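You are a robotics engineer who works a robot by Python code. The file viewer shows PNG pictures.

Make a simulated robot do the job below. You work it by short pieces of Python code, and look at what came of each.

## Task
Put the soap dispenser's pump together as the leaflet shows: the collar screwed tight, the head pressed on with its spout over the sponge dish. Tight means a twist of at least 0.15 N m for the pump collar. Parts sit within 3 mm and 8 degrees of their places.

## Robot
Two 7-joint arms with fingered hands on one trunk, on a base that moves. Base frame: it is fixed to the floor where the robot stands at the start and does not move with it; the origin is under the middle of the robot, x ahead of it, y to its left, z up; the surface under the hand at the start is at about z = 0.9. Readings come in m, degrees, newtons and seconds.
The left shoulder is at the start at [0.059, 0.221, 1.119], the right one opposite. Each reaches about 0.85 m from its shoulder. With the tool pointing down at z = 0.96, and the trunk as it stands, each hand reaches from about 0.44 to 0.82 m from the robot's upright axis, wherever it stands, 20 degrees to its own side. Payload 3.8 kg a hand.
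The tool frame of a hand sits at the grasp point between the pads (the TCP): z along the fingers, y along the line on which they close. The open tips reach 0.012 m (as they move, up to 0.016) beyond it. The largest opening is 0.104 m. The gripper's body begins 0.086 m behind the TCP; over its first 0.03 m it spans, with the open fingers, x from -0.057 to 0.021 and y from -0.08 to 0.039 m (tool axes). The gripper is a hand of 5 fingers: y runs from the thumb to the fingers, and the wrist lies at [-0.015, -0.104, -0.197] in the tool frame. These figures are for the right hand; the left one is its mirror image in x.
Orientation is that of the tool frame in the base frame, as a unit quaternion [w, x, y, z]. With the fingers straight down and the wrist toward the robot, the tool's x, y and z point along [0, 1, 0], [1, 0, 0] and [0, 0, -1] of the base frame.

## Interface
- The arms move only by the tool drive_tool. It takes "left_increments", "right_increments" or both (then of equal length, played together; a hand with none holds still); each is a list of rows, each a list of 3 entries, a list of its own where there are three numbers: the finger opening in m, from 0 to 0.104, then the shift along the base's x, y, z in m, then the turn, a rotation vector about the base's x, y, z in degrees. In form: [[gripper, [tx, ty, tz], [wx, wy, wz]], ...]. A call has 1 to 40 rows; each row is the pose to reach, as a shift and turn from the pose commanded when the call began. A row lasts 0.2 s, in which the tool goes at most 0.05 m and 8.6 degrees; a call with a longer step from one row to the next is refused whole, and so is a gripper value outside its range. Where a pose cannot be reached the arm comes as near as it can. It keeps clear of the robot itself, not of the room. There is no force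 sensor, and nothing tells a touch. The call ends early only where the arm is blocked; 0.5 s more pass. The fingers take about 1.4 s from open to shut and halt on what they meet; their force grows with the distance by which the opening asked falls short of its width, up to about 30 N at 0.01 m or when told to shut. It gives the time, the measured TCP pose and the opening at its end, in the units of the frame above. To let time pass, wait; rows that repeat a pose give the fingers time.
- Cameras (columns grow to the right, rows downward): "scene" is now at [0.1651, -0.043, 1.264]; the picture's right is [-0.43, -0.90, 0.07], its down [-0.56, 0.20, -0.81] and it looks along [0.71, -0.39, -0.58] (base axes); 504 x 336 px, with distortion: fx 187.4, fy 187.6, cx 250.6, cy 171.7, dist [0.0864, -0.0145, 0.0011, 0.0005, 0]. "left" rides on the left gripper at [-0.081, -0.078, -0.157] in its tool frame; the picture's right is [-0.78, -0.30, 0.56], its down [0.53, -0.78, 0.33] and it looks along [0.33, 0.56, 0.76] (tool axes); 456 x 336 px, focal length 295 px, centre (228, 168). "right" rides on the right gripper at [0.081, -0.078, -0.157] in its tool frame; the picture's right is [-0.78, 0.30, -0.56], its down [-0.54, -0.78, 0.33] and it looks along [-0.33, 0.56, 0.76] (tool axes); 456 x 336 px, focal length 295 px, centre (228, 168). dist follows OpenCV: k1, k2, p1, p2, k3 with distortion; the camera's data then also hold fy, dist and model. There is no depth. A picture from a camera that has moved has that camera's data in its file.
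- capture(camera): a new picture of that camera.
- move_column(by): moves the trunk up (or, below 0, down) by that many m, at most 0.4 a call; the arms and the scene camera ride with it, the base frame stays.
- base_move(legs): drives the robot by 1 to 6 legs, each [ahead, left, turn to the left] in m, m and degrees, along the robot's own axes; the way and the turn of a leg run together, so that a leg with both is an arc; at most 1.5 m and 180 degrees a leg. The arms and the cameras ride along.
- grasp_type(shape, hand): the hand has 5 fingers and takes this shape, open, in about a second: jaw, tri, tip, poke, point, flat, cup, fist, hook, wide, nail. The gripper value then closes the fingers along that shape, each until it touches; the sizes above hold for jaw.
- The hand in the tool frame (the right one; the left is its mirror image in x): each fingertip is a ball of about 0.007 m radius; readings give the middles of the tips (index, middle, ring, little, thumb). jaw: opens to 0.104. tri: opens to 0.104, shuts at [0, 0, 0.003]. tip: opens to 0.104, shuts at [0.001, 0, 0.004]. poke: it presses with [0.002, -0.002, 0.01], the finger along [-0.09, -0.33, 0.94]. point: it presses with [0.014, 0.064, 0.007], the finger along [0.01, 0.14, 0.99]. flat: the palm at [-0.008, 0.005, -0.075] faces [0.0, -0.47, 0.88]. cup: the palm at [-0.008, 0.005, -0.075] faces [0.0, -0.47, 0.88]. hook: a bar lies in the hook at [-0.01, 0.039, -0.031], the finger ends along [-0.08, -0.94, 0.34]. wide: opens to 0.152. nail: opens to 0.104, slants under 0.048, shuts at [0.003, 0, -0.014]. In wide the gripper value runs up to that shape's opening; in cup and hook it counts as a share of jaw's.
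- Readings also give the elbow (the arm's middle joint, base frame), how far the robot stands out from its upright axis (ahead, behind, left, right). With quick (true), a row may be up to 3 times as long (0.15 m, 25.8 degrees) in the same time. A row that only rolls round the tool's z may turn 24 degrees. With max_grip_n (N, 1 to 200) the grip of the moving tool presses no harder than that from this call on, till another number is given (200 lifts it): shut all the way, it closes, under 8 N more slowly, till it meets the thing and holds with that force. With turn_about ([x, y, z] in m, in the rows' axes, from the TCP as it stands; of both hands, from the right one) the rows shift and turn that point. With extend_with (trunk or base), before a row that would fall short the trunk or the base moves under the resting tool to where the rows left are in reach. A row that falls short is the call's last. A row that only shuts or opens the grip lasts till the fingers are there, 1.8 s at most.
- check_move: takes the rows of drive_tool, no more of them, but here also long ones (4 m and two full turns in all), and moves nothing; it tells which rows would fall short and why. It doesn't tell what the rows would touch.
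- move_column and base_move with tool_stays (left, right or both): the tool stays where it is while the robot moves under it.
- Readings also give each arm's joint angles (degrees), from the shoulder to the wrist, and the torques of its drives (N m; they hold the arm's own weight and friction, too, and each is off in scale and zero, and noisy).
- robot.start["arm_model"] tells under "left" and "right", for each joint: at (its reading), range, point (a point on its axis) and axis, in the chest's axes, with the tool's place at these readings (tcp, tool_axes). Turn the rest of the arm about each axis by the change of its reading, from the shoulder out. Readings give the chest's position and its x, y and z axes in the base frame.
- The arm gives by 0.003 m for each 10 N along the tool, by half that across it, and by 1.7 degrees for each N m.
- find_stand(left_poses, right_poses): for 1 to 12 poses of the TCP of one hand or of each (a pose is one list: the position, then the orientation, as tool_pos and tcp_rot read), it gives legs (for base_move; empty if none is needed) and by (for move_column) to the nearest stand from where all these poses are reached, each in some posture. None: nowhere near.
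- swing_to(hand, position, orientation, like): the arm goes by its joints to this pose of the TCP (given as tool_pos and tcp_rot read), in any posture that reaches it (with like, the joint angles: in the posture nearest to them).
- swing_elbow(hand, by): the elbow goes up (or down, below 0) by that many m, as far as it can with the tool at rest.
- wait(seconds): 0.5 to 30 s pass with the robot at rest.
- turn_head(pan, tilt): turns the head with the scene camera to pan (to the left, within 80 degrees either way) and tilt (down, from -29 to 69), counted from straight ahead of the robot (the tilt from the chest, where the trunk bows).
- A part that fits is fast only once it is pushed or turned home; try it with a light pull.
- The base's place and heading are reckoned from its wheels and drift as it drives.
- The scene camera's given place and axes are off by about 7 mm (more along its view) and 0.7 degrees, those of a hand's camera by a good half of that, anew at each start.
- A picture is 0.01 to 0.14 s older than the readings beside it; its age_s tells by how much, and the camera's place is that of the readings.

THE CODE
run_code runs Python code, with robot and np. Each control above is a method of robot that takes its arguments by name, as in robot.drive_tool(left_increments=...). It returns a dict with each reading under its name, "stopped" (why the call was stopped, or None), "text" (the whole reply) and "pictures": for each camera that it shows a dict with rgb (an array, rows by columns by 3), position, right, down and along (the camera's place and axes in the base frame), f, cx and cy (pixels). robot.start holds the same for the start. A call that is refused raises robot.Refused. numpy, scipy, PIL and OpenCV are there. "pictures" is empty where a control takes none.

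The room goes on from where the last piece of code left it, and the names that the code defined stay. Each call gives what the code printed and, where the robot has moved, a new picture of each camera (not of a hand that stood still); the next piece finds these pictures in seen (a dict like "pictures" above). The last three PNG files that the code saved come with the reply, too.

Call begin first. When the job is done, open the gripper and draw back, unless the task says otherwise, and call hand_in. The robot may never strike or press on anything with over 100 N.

Request:
begin()

```text
The code runs in /workdir/runs/start0.
time_s: 0.0
left_tool_pos: [0.5226, -0.042, 1.1849]
left_tcp_rot: [-0.001, 0.707, 0.707, 0.0]
left_grip_width: 0.1039
left_shape: jaw
left_fingertips: [[-0.0064, 0.0584, 0.0025], [0.0106, 0.0594, 0.0047], [0.0281, 0.0601, -0.0001], [0.0427, 0.0567, -0.0186], [-0.0002, -0.0593, 0.0023]]
left_joint angles: [122.7, 12.2, -72.9, 81.4, -106.2, 101.4, -114.5]
left_joint torques: [14.36, 2.05, 6.85, -1.92, -0.86, -0.48, -0.03]
left_elbow: [0.3256, 0.2543, 1.2394]
right_tool_pos: [0.3873, -0.4732, 1.2362]
right_tcp_rot: [0.0, 0.707, 0.708, 0.001]
right_grip_width: 0.1035
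right_shape: jaw
right_fingertips: [[0.006, 0.0581, 0.003], [-0.0103, 0.0588, 0.0037], [-0.0287, 0.0589, 0.0001], [-0.0429, 0.0562, -0.0193], [-0.0002, -0.0595, 0.002]]
right_joint angles: [28.3, 99.5, 30.0, 93.4, 99.9, -100.4, 8.3]
right_joint torques: [4.47, 11.8, 4.76, -1.25, -0.18, 0.76, 0.08]
right_elbow: [0.0642, -0.5062, 1.1847]
trunk travel left (down, up): [-0.2, 0.256]
robot x, y, heading: [0.0012, -0.0002, -0.0]
stands out: [0.599, 0.316, 0.327, 0.566]
chest position: [0.0198, -0.0, 1.126]
chest axes: [[0.9851, 0.0, -0.1721], [0.0, 1.0, 0.0001], [0.1721, -0.0001, 0.9851]]
head pan, tilt: [-25.7, 26.9]
at 0 s; pictures: scene, right, left
```

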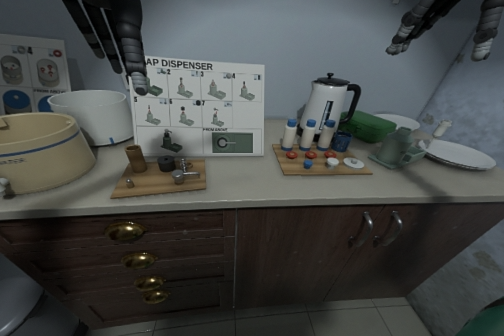

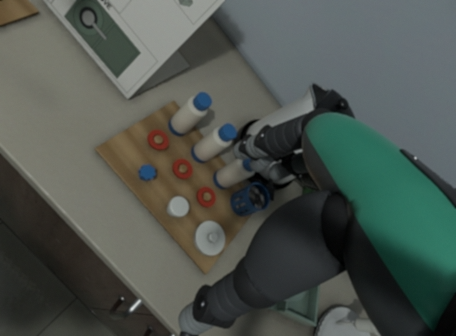

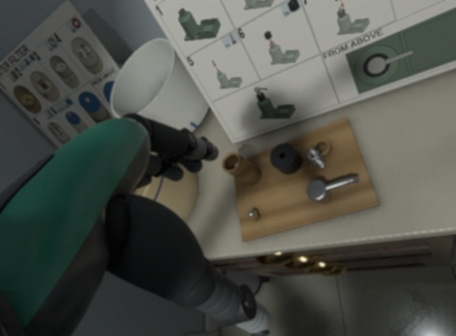

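```python
from PIL import Image
import cv2, os
print(os.getcwd())
print(robot.start.keys())
P=robot.start['pictures']
def save(p,name,scale=3,crop=None):
    im=p['rgb'] if isinstance(p,dict) else p
    if crop is not None:
        x0,y0,x1,y1=crop
        im=im[y0:y1,x0:x1]
    im=cv2.resize(np.ascontiguousarray(im),None,fx=scale,fy=scale,interpolation=cv2.INTER_CUBIC)
    Image.fromarray(im).save(name)
for k in P:
    print(k,{a:b for a,b in P[k].items() if a!='rgb'})
save(P['scene'],'s.png',3)
save(P['left'],'l.png',3)
save(P['right'],'r.png',3)
print(robot.start['arm_model'])
```

```text
/workdir/runs/start0
dict_keys(['stopped', 'text', 'time_s', 'left_tool_pos', 'left_tcp_rot', 'left_grip_width', 'left_shape', 'left_fingertips', 'left_joint angles', 'left_joint torques', 'left_elbow', 'right_tool_pos', 'right_tcp_rot', 'right_grip_width', 'right_shape', 'right_fingertips', 'right_joint angles', 'right_joint torques', 'right_elbow', 'trunk travel left (down, up)', 'robot x, y, heading', 'stands out', 'chest position', 'chest axes', 'head pan, tilt', 'pictures', 'arm_model'])
scene {'position': array([ 0.1651, -0.043 ,  1.264 ]), 'right': array([-0.427 , -0.9012,  0.0745]), 'down': array([-0.555 ,  0.1961, -0.8084]), 'along': array([ 0.7139, -0.3865, -0.5839]), 'f': 187.4, 'cx': 250.6, 'cy': 171.7, 'fy': 187.6, 'dist': array([ 0.0864, -0.0145,  0.0011,  0.0005,  0.    ]), 'model': 'radial', 'age_s': 0.112}
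right {'position': array([ 0.3108, -0.3943,  1.3924]), 'right': array([ 0.2964, -0.7762,  0.5566]), 'down': array([-0.7774, -0.5345, -0.3315]), 'along': array([ 0.5548, -0.3345, -0.7618]), 'f': 295.1, 'cx': 228.0, 'cy': 168.0, 'age_s': 0.1}
left {'position': array([ 0.4447, -0.1235,  1.3405]), 'right': array([-0.2963, -0.7758, -0.557 ]), 'down': array([-0.7762,  0.5355, -0.3329]), 'along': array([ 0.5566,  0.3337, -0.7609]), 'f': 295.1, 'cx': 228.0, 'cy': 168.0, 'age_s': 0.112}
{'left': {'at': [122.66, 12.24, -72.86, 81.42, -106.17, 101.38, -114.53], 'range': [[-66.0, 170.0], [-23.0, 147.0], [-147.0, 147.0], [2.0, 144.0], [-164.0, 164.0], [-115.0, 115.0], [-172.0, 172.0]], 'point': [[0.0397, 0.1522, 0.0002], [0.0397, 0.2212, 0.0002], [0.1118, 0.2398, 0.0464], [0.2803, 0.2555, 0.1648], [0.3183, 0.1722, 0.224], [0.3482, -0.0266, 0.3204], [0.3884, -0.0266, 0.2829]], 'axis': [[0.0, -1.0, 0.0001], [-0.5398, 0.0001, 0.8418], [-0.8227, -0.212, -0.5275], [0.5684, -0.2881, -0.7707], [-0.134, 0.8918, -0.4322], [0.6214, 0.4153, 0.6644], [-0.7303, 0.0, 0.6831]], 'slides': [False, False, False, False, False, False, False], 'tcp': [0.4851, -0.0416, 0.1441], 'tool_axes': [[-0.0002, 1.0, -0.0001], [0.9851, 0.0002, 0.1722], [0.1722, -0.0001, -0.9851]]}, 'right': {'at': [28.29, 99.53, 30.01, 93.42, 99.87, -100.44, 8.25], 'range': [[-66.0, 170.0], [-23.0, 147.0], [-147.0, 147.0], [2.0, 144.0], [-164.0, 164.0], [-115.0, 115.0], [-172.0, 172.0]], 'point': [[0.0397, -0.1519, 0.0002], [0.0397, -0.221, 0.0002], [0.0328, -0.3074, 0.013], [0.0324, -0.5065, 0.0679], [0.0869, -0.5206, 0.1613], [0.2056, -0.489, 0.3474], [0.2457, -0.489, 0.3098]], 'axis': [[0.0, -1.0, 0.0001], [-0.8805, 0.0, -0.4741], [-0.0785, -0.9862, 0.1459], [-0.8453, 0.1435, 0.5147], [0.5323, 0.1416, 0.8346], [0.0987, -0.9896, 0.1049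], [0.7304, 0.0005, -0.683]], 'slides': [False, False, False, False, False, False, False], 'tcp': [0.3424, -0.4739, 0.1711], 'tool_axes': [[-0.0007, 1.0, -0.0001], [0.9851, 0.0007, 0.1722], [0.1722, 0.0001, -0.9851]]}}
at 0 s; pictures: s.png, l.png, r.png
```

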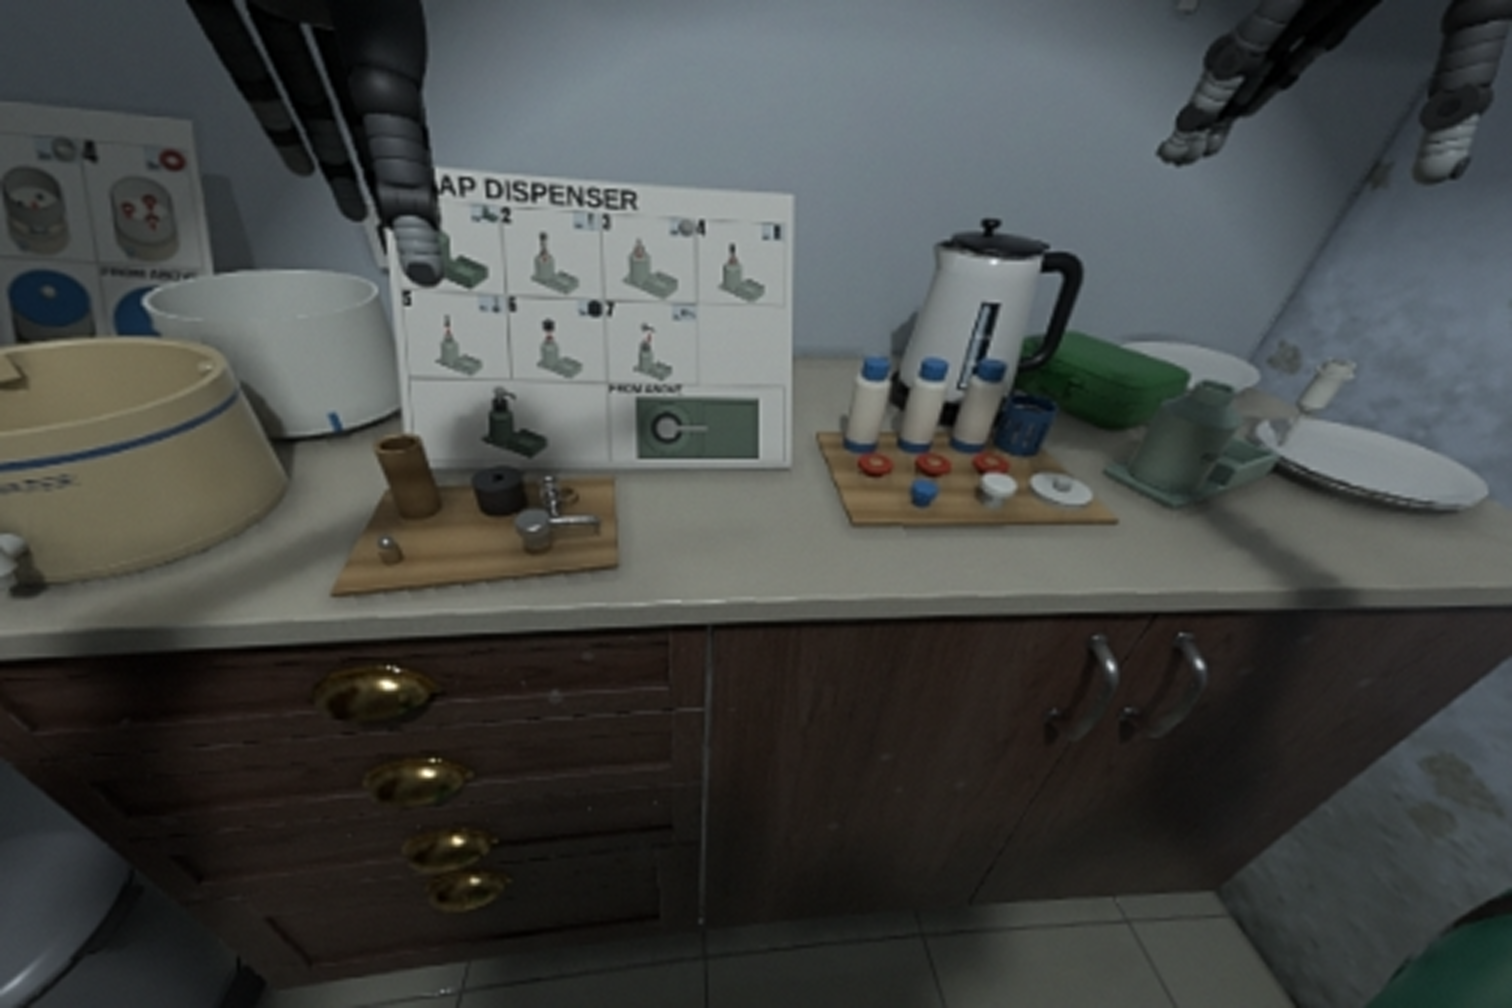

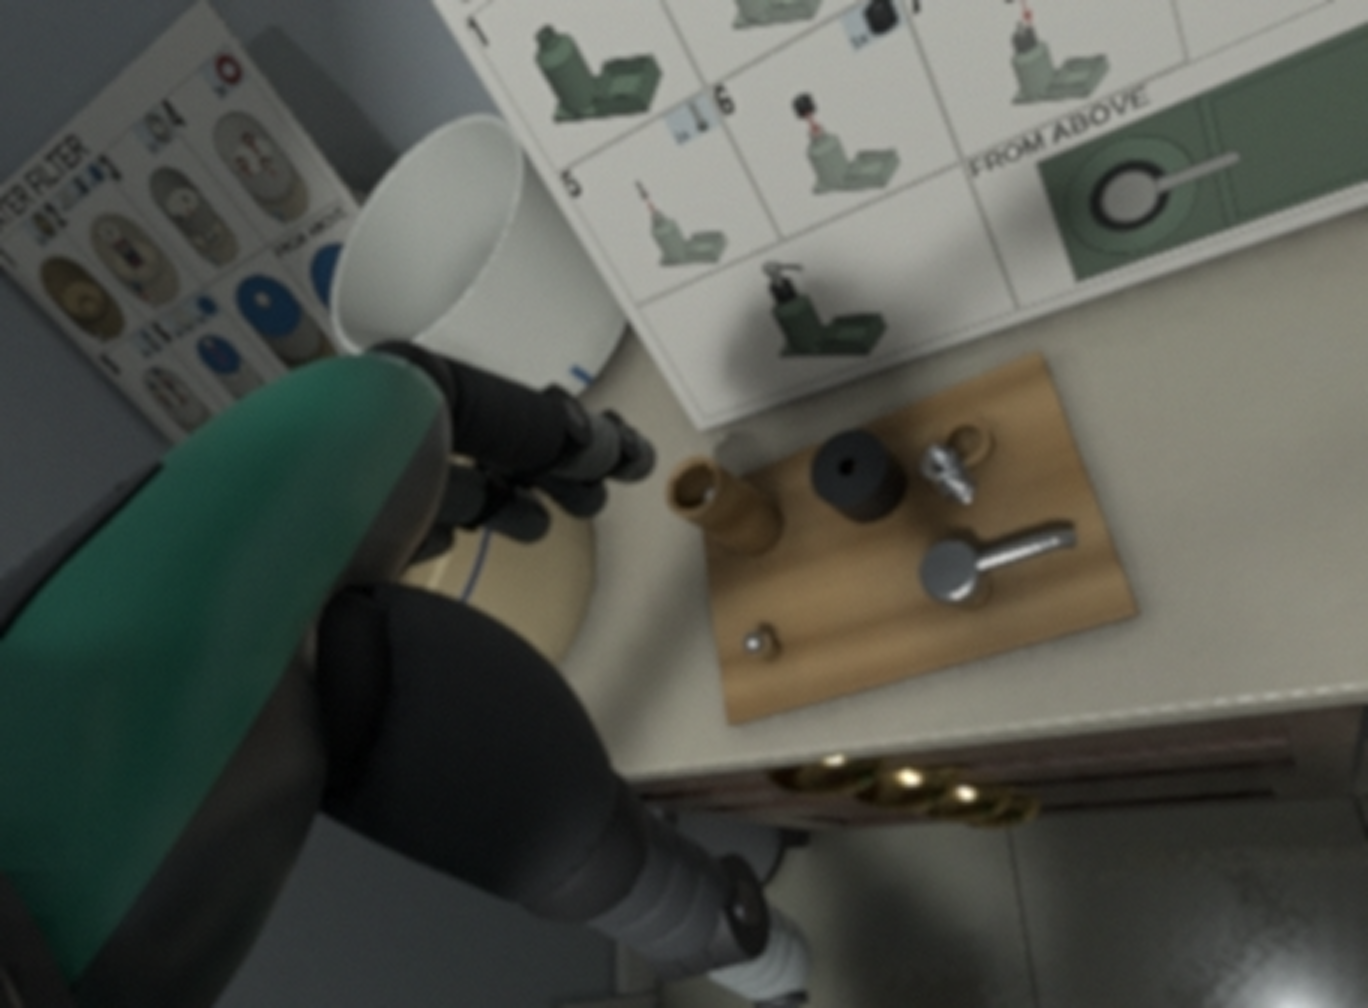

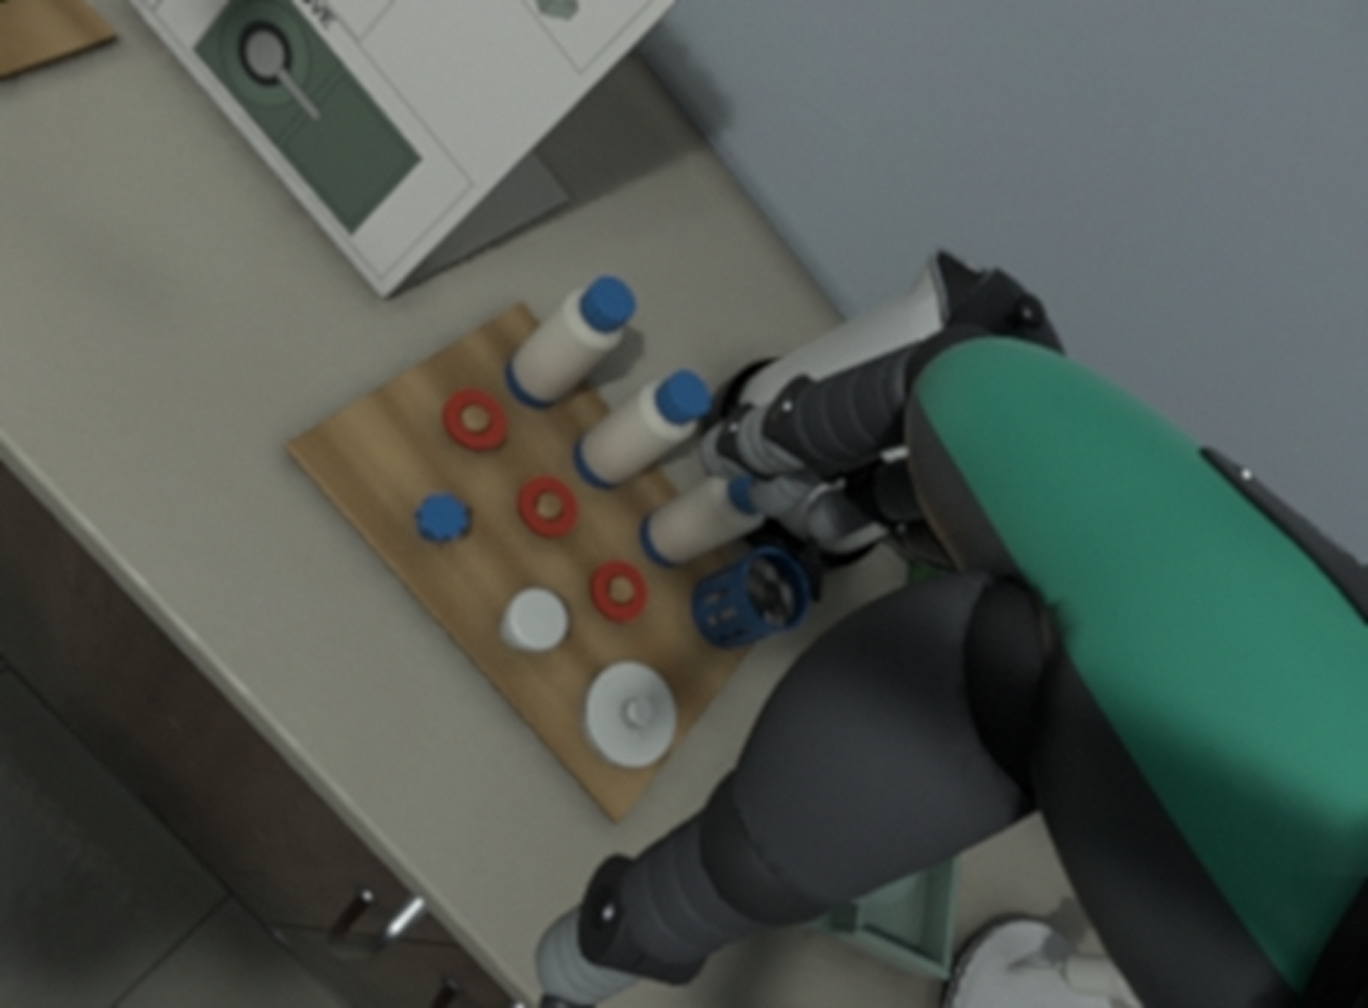

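```python
import time
from scipy.spatial.transform import Rotation as Rot
def ray(p,u,v):
    if 'dist' in p and p['dist'] is not None:
        K=np.array([[p['f'],0,p['cx']],[0,p.get('fy',p['f']),p['cy']],[0,0,1]])
        xy=cv2.undistortPointsIter(np.array([[[u,v]]],float),K,np.array(p['dist'],float),None,None,(cv2.TERM_CRITERIA_COUNT|cv2.TERM_CRITERIA_EPS,50,1e-9))[0,0]
    else:
        xy=np.array([(u-p['cx'])/p['f'],(v-p['cy'])/p['f']])
    d=np.array(p['right'])*xy[0]+np.array(p['down'])*xy[1]+np.array(p['along'])
    return np.array(p['position'],float),d/np.linalg.norm(d)
def onz(p,u,v,z):
    o,d=ray(p,u,v); return o+d*(z-o[2])/d[2]
def proj(p,X):
    X=np.atleast_2d(np.array(X,float))-p['position']
    c=np.stack([X@p['right'],X@p['down'],X@p['along']],1)
    if 'dist' in p and p['dist'] is not None:
        K=np.array([[p['f'],0,p['cx']],[0,p.get('fy',p['f']),p['cy']],[0,0,1]])
        r=cv2.projectPoints(c,np.zeros(3),np.zeros(3),K,np.array(p['dist'],float))[0][:,0]
    else:
        r=np.stack([c[:,0]/c[:,2]*p['f']+p['cx'],c[:,1]/c[:,2]*p['f']+p['cy']],1)
    return r if len(r)>1 else r[0]
def tri(obs):
    A=np.zeros((3,3));b=np.zeros(3);rs=[]
    for p,u,v in obs:
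        o,d=ray(p,u,v);M=np.eye(3)-np.outer(d,d);A+=M;b+=M@o;rs.append((o,M))
    X=np.linalg.solve(A,b)
    return X,[round(float(np.linalg.norm(M@(X-o))),4) for o,M in rs]
np.set_printoptions(precision=4,suppress=True)
S,L,Rr=P['scene'],P['left'],P['right']
f=lambda x:(x-1)/3
print('board corner FL',tri([(S,f(333),f(594)),(L,f(728),f(724))]))
print('board corner FR',tri([(S,f(618),f(566)),(L,f(1138),f(612))]))
print('board corner BR',tri([(S,f(614),f(479)),(L,f(1041),f(352))]))
print('ball',tri([(S,f(386),f(544)),(L,f(756),f(643))]))
print('head',tri([(S,f(533),f(521)),(L,f(948),f(571))]))
print('collar',tri([(S,f(498),f(478)),(L,f(847),f(467))]))
print('tube',tri([(S,f(399),f(443)),(L,f(693),f(487))]))
print('board2 FL',tri([(S,f(853),f(523)),(Rr,f(288),f(445))]))
print('board2 FR',tri([(S,f(1117),f(520)),(Rr,f(619),f(822))]))
for n,(u,v) in dict(edgeL=(0,640),edgeM=(710,603),edgeR=(1500,590),disp=(1175,505),dispL=(1105,472),dish=(1275,468),plate=(1380,480),wall=(830,357),leafL=(412,468),leafR=(790,468)).items():
    print(n,onz(S,f(u),f(v),0.9))
```

```text
board corner FL (array([0.6205, 0.093 , 0.9049]), [0.0018, 0.0018])
board corner FR (array([ 0.5676, -0.1234,  0.911 ]), [0.0005, 0.0005])
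board corner BR (array([ 0.706 , -0.1557,  0.9167]), [0.0002, 0.0002])
ball (array([0.644 , 0.0508, 0.9275]), [0.0031, 0.0031])
head (array([ 0.6162, -0.0629,  0.9439]), [0.001, 0.001])
collar (array([ 0.6938, -0.0434,  0.947 ]), [0.0018, 0.0018])
tube (array([0.7116, 0.0271, 0.9867]), [0.0031, 0.0031])
board2 FL (array([ 0.5412, -0.3694,  0.9161]), [0.0019, 0.0019])
board2 FR (array([ 0.4383, -0.6294,  0.9295]), [0.0002, 0.0002])
edgeL [0.6549 0.2848 0.9   ]
edgeM [ 0.502  -0.1898  0.9   ]
edgeR [ 0.2463 -0.9412  0.9   ]
disp [ 0.4601 -0.7787  0.9   ]
dispL [ 0.5444 -0.7674  0.9   ]
dish [ 0.4745 -1.002   0.9   ]
plate [ 0.408  -1.1018  0.9   ]
wall [ 1.0166 -0.6351  0.9   ]
leafL [0.8226 0.0406 0.9   ]
leafR [ 0.6884 -0.3734  0.9   ]
at 0 s; pictures: none, as the robot has not moved
```

```python
print('leaf BR',tri([(S,f(790),f(468)),(Rr,f(388),f(296))]))
print('leaf dial',tri([(S,f(667),f(429)),(Rr,f(265),f(53)),(L,f(1130),f(196))]))
print('leaf 5',tri([(S,f(407),f(298)),(L,f(570),f(183))]))
print('leaf 6',tri([(S,f(512),f(306)),(L,f(724),f(100))]))
def q2R(q): return Rot.from_quat([q[1],q[2],q[3],q[0]]).as_matrix()
def R2q(R):
    q=Rot.from_matrix(R).as_quat(); return [float(q[3]),float(q[0]),float(q[1]),float(q[2])]
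st=dict(robot.start)
CAM={}
for h in ('left','right'):
    R=q2R(st[h+'_tcp_rot']);p=np.array(st[h+'_tool_pos']);c=P[h]
    CAM[h]=(R.T@(c['position']-p),R.T@np.stack([c['right'],c['down'],c['along']],1))
    print(h,CAM[h])
print(robot.start['text'][:200])
r=robot.check_move(left_increments=[[0.104,[0,0,0.02],[0,0,0]]])
print(r)
```

```text
leaf BR (array([ 0.668 , -0.3637,  0.9107]), [0.0034, 0.0034])
leaf dial (array([ 0.7363, -0.23  ,  0.9471]), [0.0055, 0.0049, 0.0035])
leaf 5 (array([ 0.8751, -0.002 ,  1.0647]), [0.0047, 0.0047])
leaf 6 (array([ 0.8357, -0.0962,  1.0666]), [0.0038, 0.0038])
left (array([-0.0813, -0.0781, -0.1556]), array([[-0.7766,  0.535 ,  0.3326],
       [-0.2955, -0.7757,  0.5577],
       [ 0.5563,  0.3348,  0.7606]]))
right (array([ 0.0792, -0.0762, -0.1562]), array([[-0.7758, -0.5339, -0.3364],
       [ 0.2961, -0.7786,  0.5532],
       [-0.5573,  0.3296,  0.7621]]))
time_s: 0.0
left_tool_pos: [0.5226, -0.042, 1.1849]
left_tcp_rot: [-0.001, 0.707, 0.707, 0.0]
left_grip_width: 0.1039
left_shape: jaw
left_fingertips: [[-0.0064, 0.0584, 0.0025], [0.0106, 0.0594, 0.00
{'stopped': None, 'text': 'every row is in reach\nleft fingertips at the last pose, as now bent (base frame): [[0.581, -0.048, 1.202], [0.582, -0.031, 1.201], [0.583, -0.014, 1.205], [0.58, 0.001, 1.224], [0.464, -0.042, 1.203]]', 'every row is in reach': '', 'left fingertips at the last pose, as now bent (base frame)': [[0.581, -0.048, 1.202], [0.582, -0.031, 1.201], [0.583, -0.014, 1.205], [0.58, 0.001, 1.224], [0.464, -0.042, 1.203]], 'pictures': {}}
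at 0 s; pictures: scene
```

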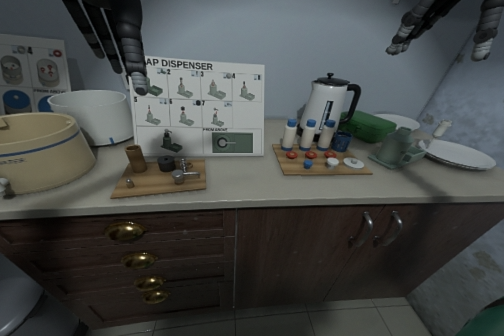

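```python
R0=np.array([[0,1,0],[1,0,0],[0,0,-1.]]).T
def Rz(a): return Rot.from_euler('z',a,degrees=True).as_matrix()
def Ry(a): return Rot.from_euler('y',a,degrees=True).as_matrix()
def Rx(a): return Rot.from_euler('x',a,degrees=True).as_matrix()
G={'left':0.104,'right':0.104}
pics={}
def upd(r):
    for k,v in r.items():
        if k not in('pictures',): st[k]=v
    if r.get('stopped'): print('STOPPED:',r['stopped'])
    return r
def pose(h): return np.array(st[h+'_tool_pos'],float),q2R(st[h+'_tcp_rot'])
CMD={h:pose(h) for h in('left','right')}
def resync(h=None):
    for k in ([h] if h else ['left','right']): CMD[k]=pose(k)
def mkrows(h,wps,step=0.04,astep=7.5):
    p0,Ra=CMD[h];pp,Rp,gp=p0,Ra,G[h];rows=[]
    for (p,R,g) in wps:
        p=pp if p is None else np.array(p,float);R=Rp if R is None else R;g=gp if g is None else g
        rv=Rot.from_matrix(R@Rp.T).as_rotvec()
        n=max(1,int(np.ceil(np.linalg.norm(p-pp)/step-1e-6)),int(np.ceil(np.degrees(np.linalg.norm(rv))/astep-1e-6)))
        for i in range(1,n+1):
            t=i/n;Ri=Rot.from_rotvec(rv*t).as_matrix()@Rp
            rows.append([float(g),[float(x) for x in pp+(p-pp)*t-p0],[float(x) for x in np.degrees(Rot.from_matrix(Ri@Ra.T).as_rotvec())]])
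        pp,Rp,gp=p,R,g
    return rows,(pp,Rp,gp)
def show(h):
    p,R=pose(h);pc,Rc=CMD[h]
    print(h,'t',st['time_s'],'pos',p,'err mm',((p-pc)*1000).round(1),'rot err',np.degrees(Rot.from_matrix(R@Rc.T).as_rotvec()).round(1),'grip',st[h+'_grip_width'],'q',st[h+'_joint angles'])
def go(h,p=None,R=None,g=None,step=0.04,astep=7.5,wps=None,quiet=False,**kw):
    rows,(pe,Re,ge)=mkrows(h,wps or [(p,R,g)],step,astep)
    r=upd(robot.drive_tool(**{h+'_increments':rows},**kw))
    CMD[h]=(pe,Re);G[h]=ge
    if not quiet or r.get('stopped'): show(h)
    if r.get('stopped'):
        print(r['text'][:600]);resync(h)
    return r
def chk(h,p=None,R=None,g=None,wps=None,step=0.04,astep=7.5):
    rows,_=mkrows(h,wps or [(p,R,g)],step,astep)
    t=robot.check_move(**{h+'_increments':rows})['text']
    return '\n'.join(l for l in t.split('\n') if 'fingertips at' not in l)
def cap(c):
    r=robot.capture(camera=c);return r['pictures'][c]
Rl=Rz(-30)@Ry(-35)@R0
print(chk('left',[0.70,-0.06,1.12],Rl,0.0))
```

```text
every row is in reach
at 0 s; pictures: scene
```

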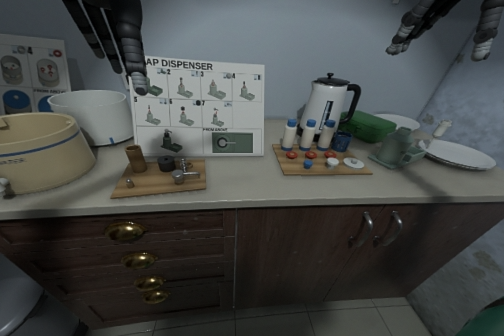

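```python
r=go('left',[0.69,-0.03,1.13],Rl,0.0)
p=cap('left');pics['leaf1']=p;save(p,'l.png',3)
```

```text
left t 2.0 pos [ 0.6908 -0.03    1.1309] err mm [0.8 0.  0.9] rot err [-0.1  0.   0.1] grip 0.0457 q [103.6, 27.7, -76.5, 84.2, -128.0, 42.8, -139.6]
at 2 s; pictures: scene, left, l.png
```

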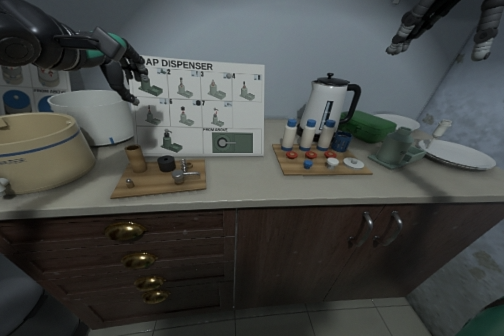

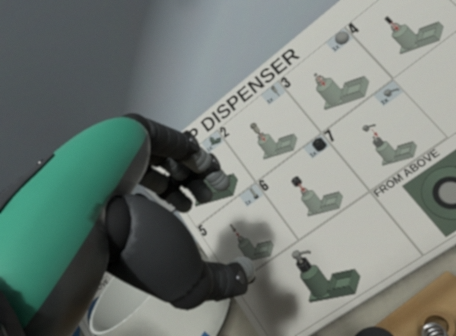

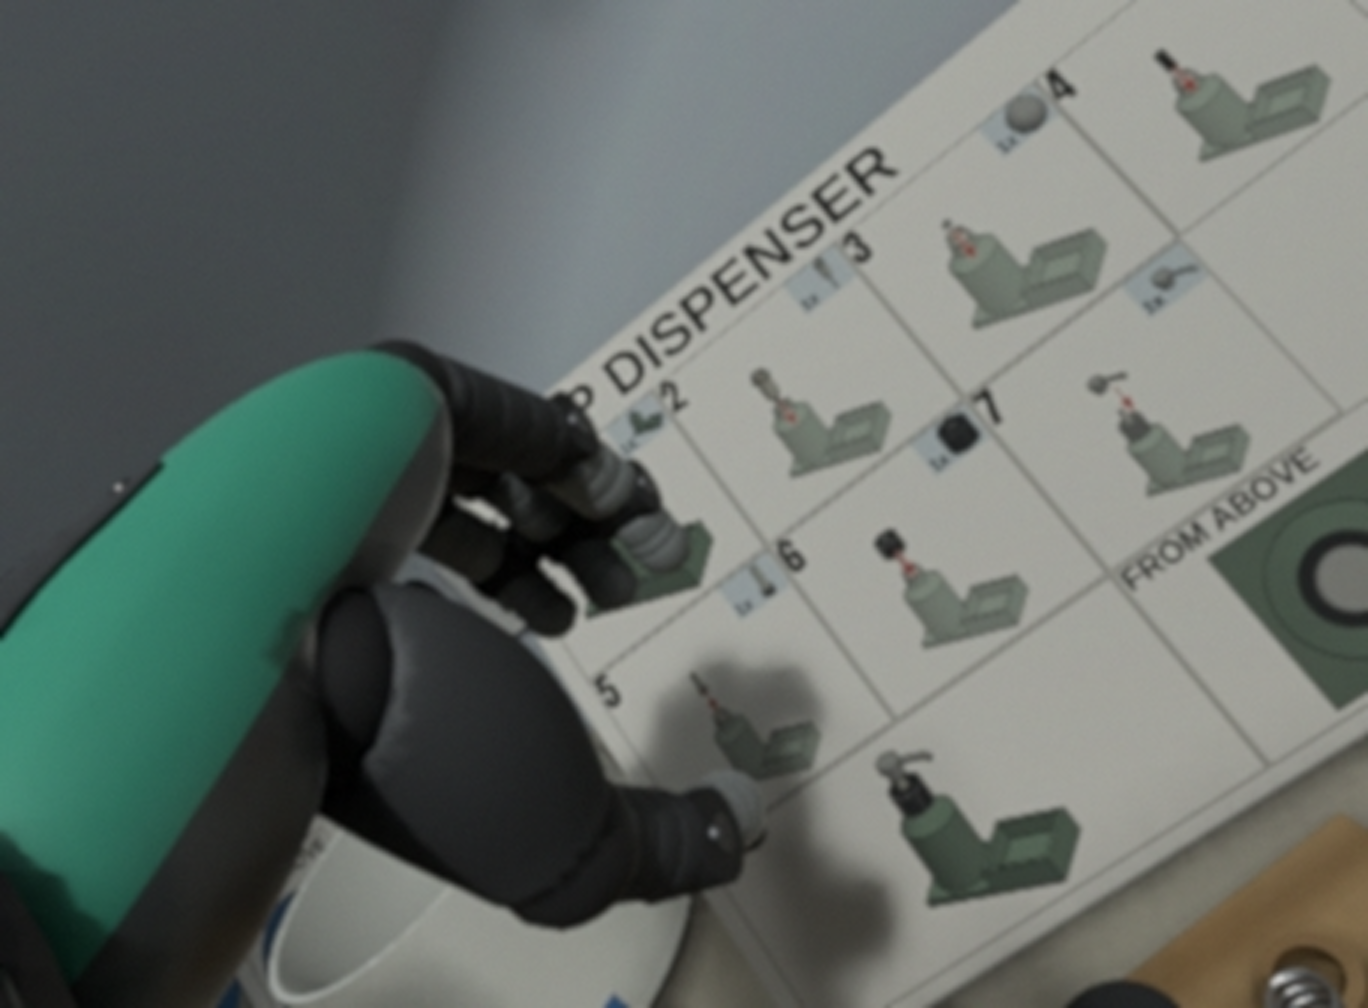

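```python
def rect(p,center,ex,ey,w,h,res):
    xs=(np.arange(int(w/res))*res-w/2);ys=(np.arange(int(h/res))*res-h/2)
    X=np.array(center)[None,None]+xs[None,:,None]*np.array(ex)+ys[:,None,None]*np.array(ey)
    uv=proj(p,X.reshape(-1,3)).reshape(len(ys),len(xs),2).astype(np.float32)
    return cv2.remap(np.ascontiguousarray(p['rgb']),uv[...,0],uv[...,1],cv2.INTER_CUBIC)
lex=np.array([-0.386,-0.923,0]);ley=-np.array([0.923*0.31,-0.386*0.31,0.95])
r=go('left',[0.78,-0.06,1.14],Rl,0.0);upd(robot.wait(seconds=0.5))
p=cap('left');pics['leaf2']=p
Image.fromarray(rect(p,[0.81,-0.17,1.07],lex,ley,0.44,0.28,0.0003)).save('a.png')
r=go('left',[0.75,-0.01,1.09],Rl,0.0)
p=cap('left');pics['leaf3']=p
Image.fromarray(rect(p,[0.81,-0.12,1.03],lex,ley,0.36,0.26,0.00025)).save('b.png')
```

```text
left t 4.6 pos [ 0.7801 -0.061   1.1401] err mm [ 0.1 -1.   0.1] rot err [-0.1  0.   0.1] grip 0.0 q [106.2, 6.7, -75.7, 45.6, -111.2, 34.2, -164.5]
left t 6.5 pos [ 0.7511 -0.0111  1.0897] err mm [ 1.1 -1.1 -0.3] rot err [-0.2 -0.2  0.3] grip 0.0 q [100.6, 23.2, -78.5, 69.0, -121.9, 32.9, -150.7]
at 7 s; pictures: scene, left, a.png, b.png
```

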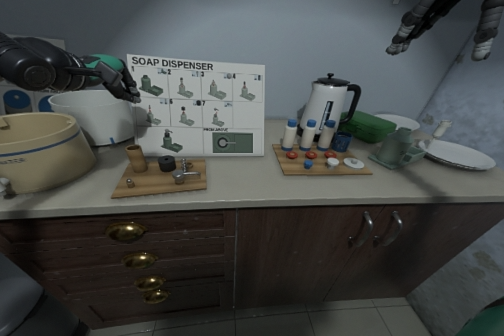

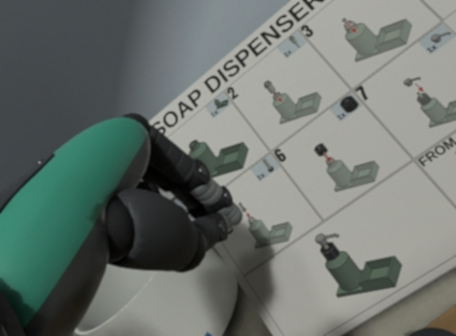

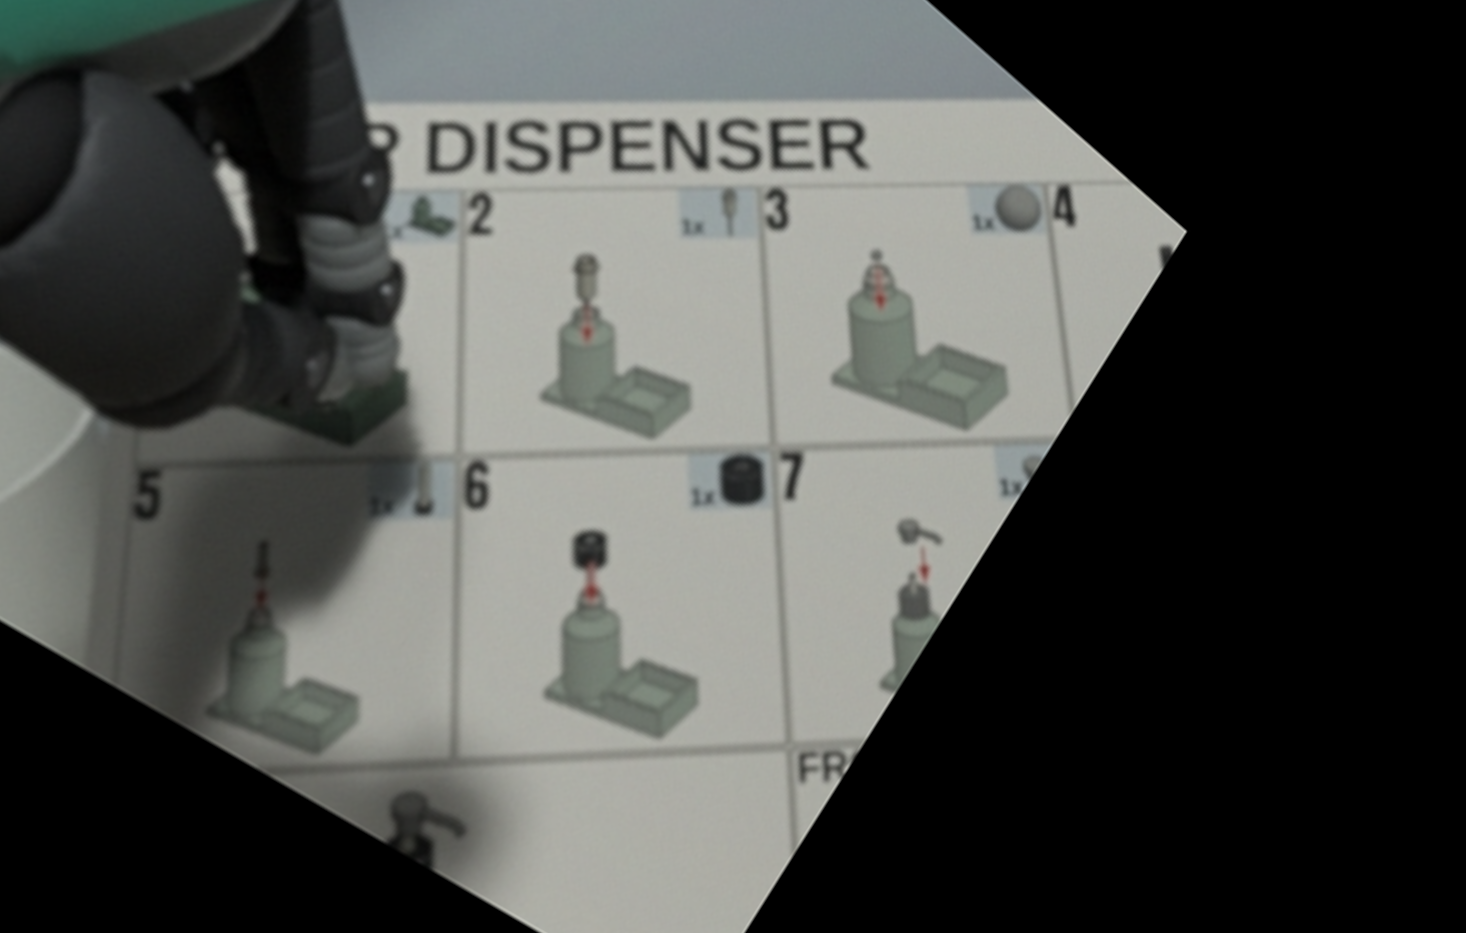

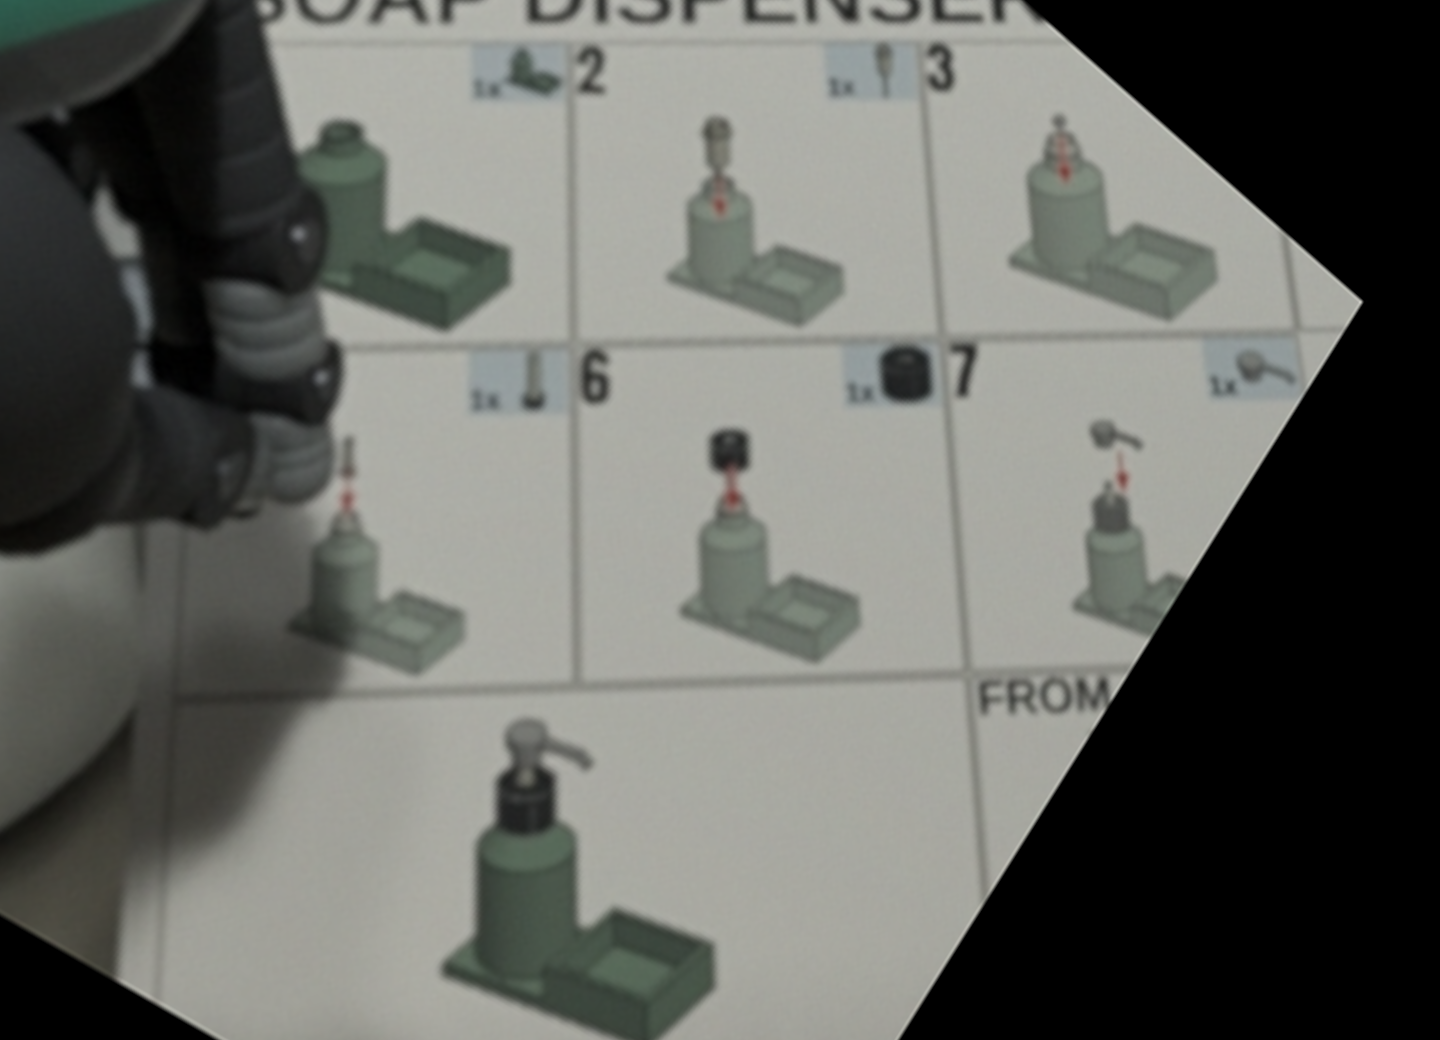

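```python
r=go('left',wps=[([0.72,-0.03,1.14],Rl,0),([0.72,-0.16,1.15],Rz(-10)@Rl,0)])
p=cap('left');pics['leaf4']=p
Image.fromarray(rect(p,[0.77,-0.25,1.06],lex,ley,0.3,0.28,0.00025)).save('a.png')
Rd=Rz(-18)@R0
r=go('left',wps=[([0.66,-0.06,1.15],Rl,0),([0.66,0.04,1.06],Rd,0)])
p=cap('left');pics['b1']=p;save(p,'l.png',3)
```

```text
left t 10.1 pos [ 0.7205 -0.1602  1.1493] err mm [ 0.5 -0.2 -0.7] rot err [-0.1 -0.1  0.1] grip 0.0 q [107.1, 1.4, -75.7, 50.4, -109.6, 34.9, -163.9]
left t 12.4 pos [0.6582 0.0403 1.0594] err mm [-1.8  0.3 -0.6] rot err [-0.3 -0.2  0. ] grip 0.0 q [109.3, 22.9, -80.3, 71.0, -105.1, 73.2, -148.2]
at 12 s; pictures: scene, left, a.png, l.png
```

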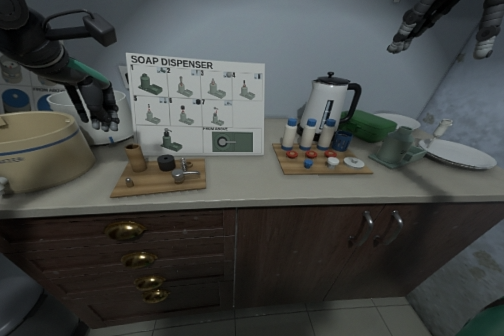

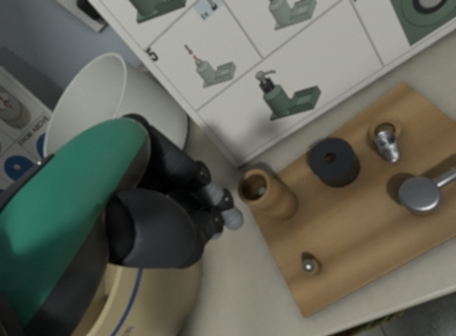

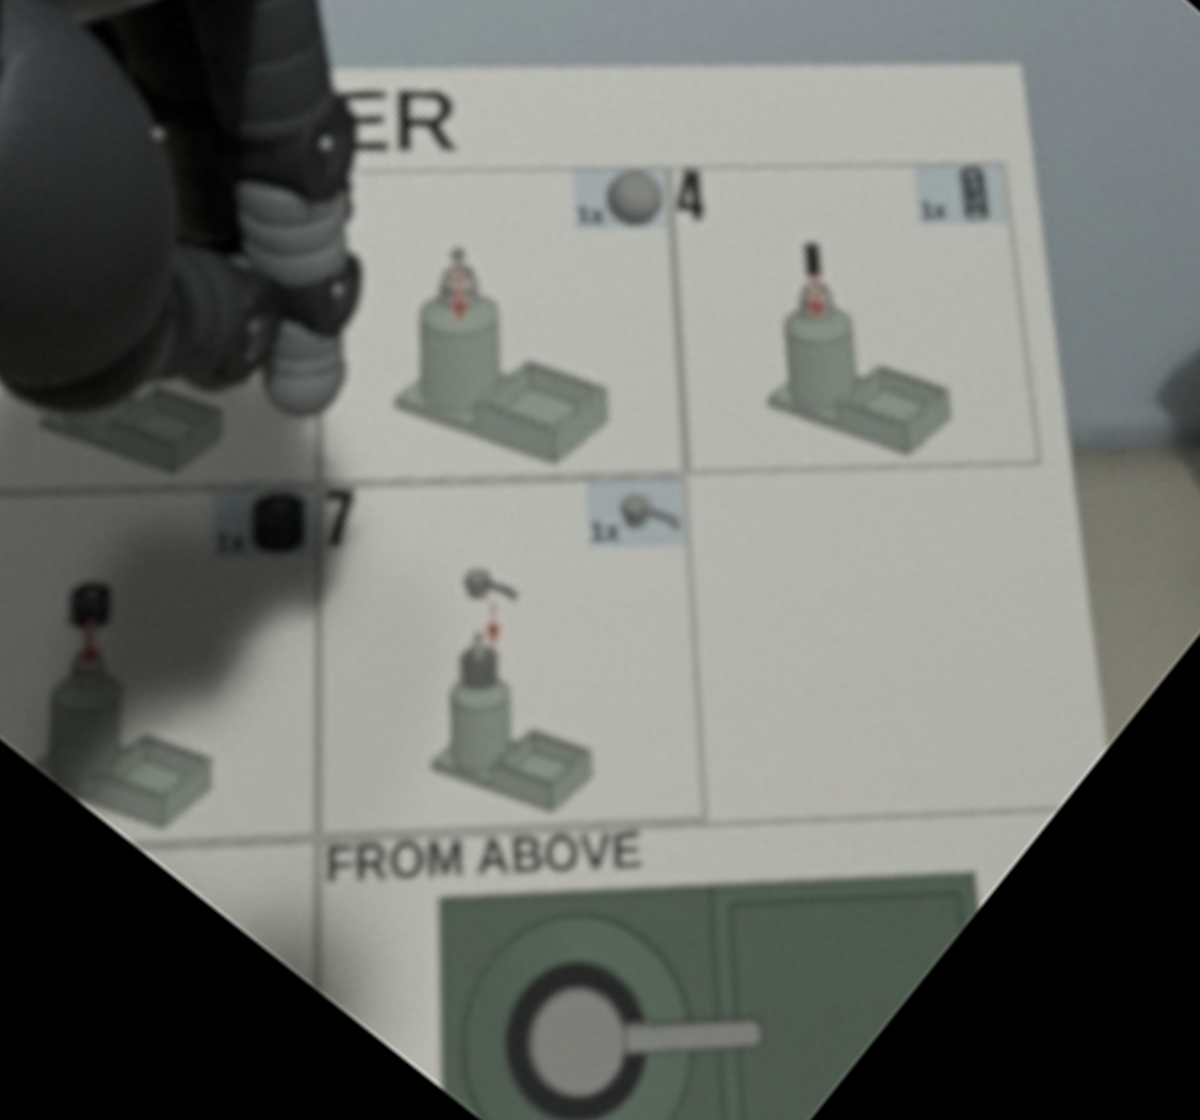

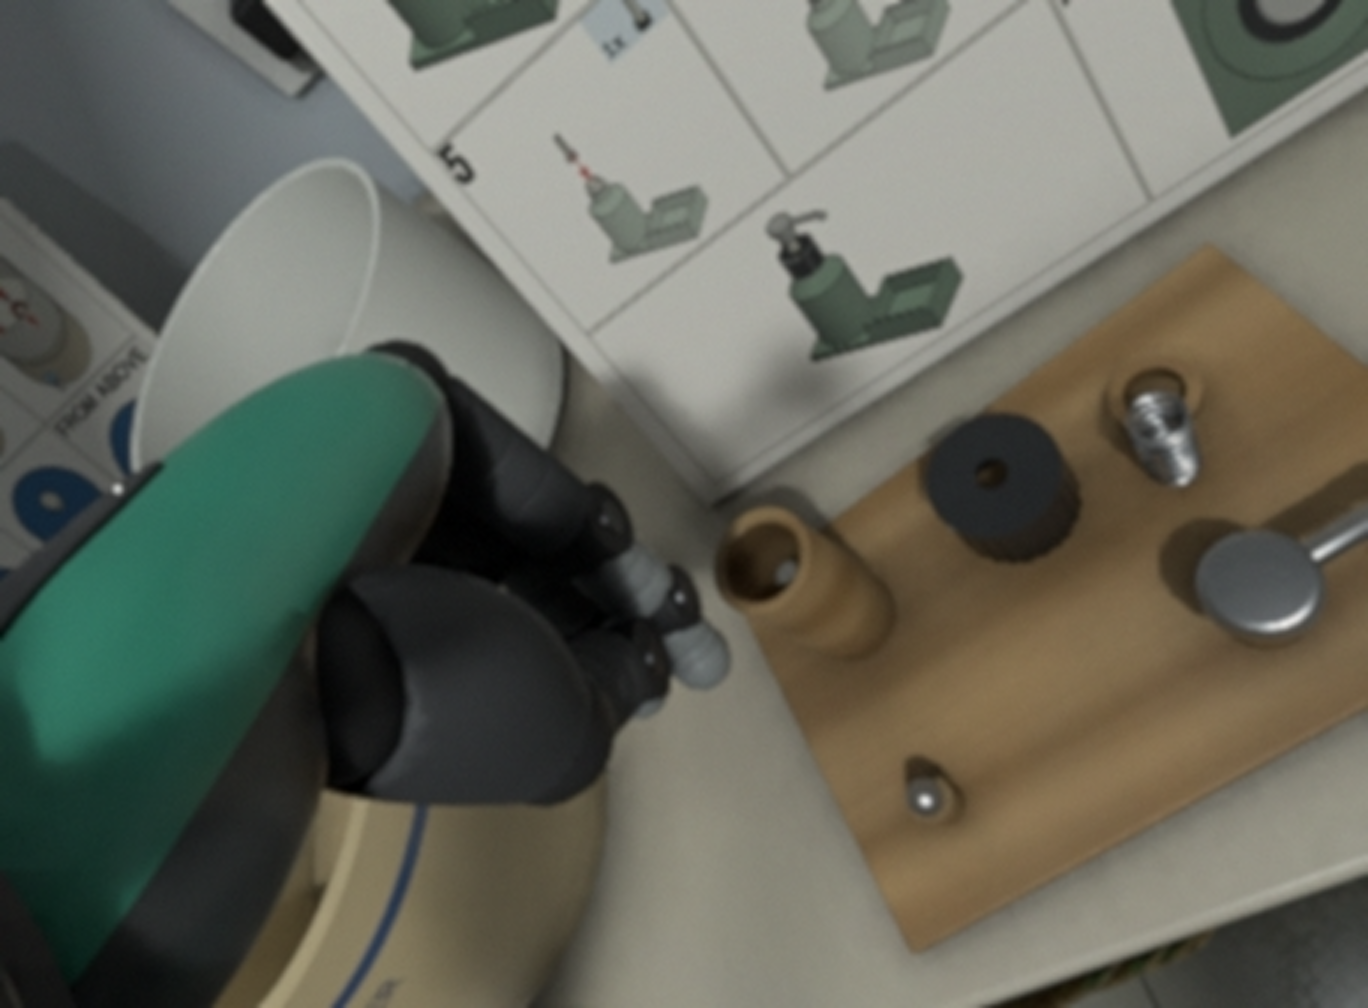

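```python
def campose(h,p,R):
    o,A=CAM[h];return np.array(p)+R@o,R@A
def tool_for_cam(h,campos,R): return np.array(campos)-R@CAM[h][0]
# camera pointing almost straight down
Rt=Rz(-18)@Ry(20)@Rx(-12)@R0
print(campose('left',[0,0,0],Rt))
pt=tool_for_cam('left',[0.69,0.02,1.24],Rt);print(pt)
print(chk('left',pt,Rt))
```

```text
(array([-0.0294, -0.04  ,  0.1856]), array([[-0.6591, -0.6957,  0.2856],
       [-0.7062,  0.7031,  0.083 ],
       [-0.2586, -0.1469, -0.9548]]))
[0.7194 0.06   1.0544]
left hand would fall short: row 3, 4 (row 3: joint 7 at its end (1 is at the shoulder); short by 0.009 m and 3.0 degrees; no clear posture reaches the last pose from here; it does with the base 0.1 m ahead and 0.0 to the left; it does with the tool turned by [-7.0, -29.0, 6.0] degrees about the base axes; with extend_with the robot looks for a place from which the rows are in reach)
at 12 s; pictures: scene
```

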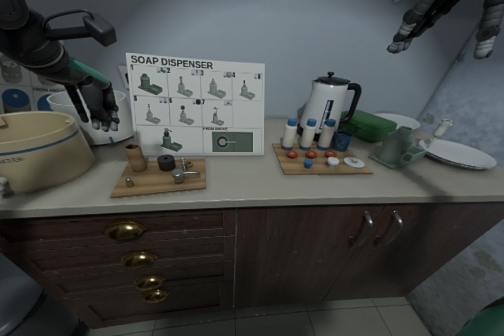

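```python
for yaw in (0,10,20):
  Rt=Rz(yaw)@Ry(8)@Rx(-10)@R0
  pt=tool_for_cam('left',[0.675,0.015,1.23],Rt);print(yaw,pt,chk('left',pt,Rt))
```

```text
0 [0.7291 0.068  1.0534] every row is in reach
10 [0.719  0.0766 1.0534] every row is in reach
20 [0.7077 0.0833 1.0534] every row is in reach
at 12 s; pictures: scene
```

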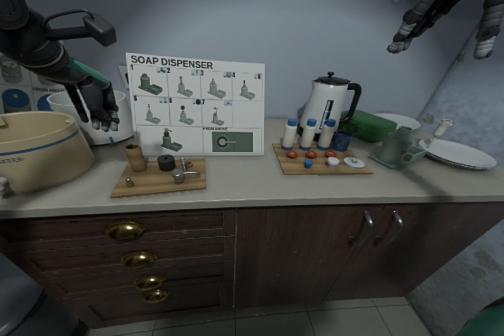

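```python
Rt=Rz(0)@Ry(8)@Rx(-10)@R0
pt=tool_for_cam('left',[0.69,0.015,1.23],Rt)
go('left',pt,Rt);upd(robot.wait(seconds=0.5))
p=cap('left');pics['b2']=p;save(p,'l.png',3)
```

```text
left t 14.3 pos [0.7361 0.0652 1.0513] err mm [-8.  -2.8 -2.1] rot err [ 0.5 -0.9 -1.6] grip 0.0 q [110.5, -2.9, -74.8, 13.8, -102.0, 72.7, -161.2]
at 15 s; pictures: scene, left, l.png
```

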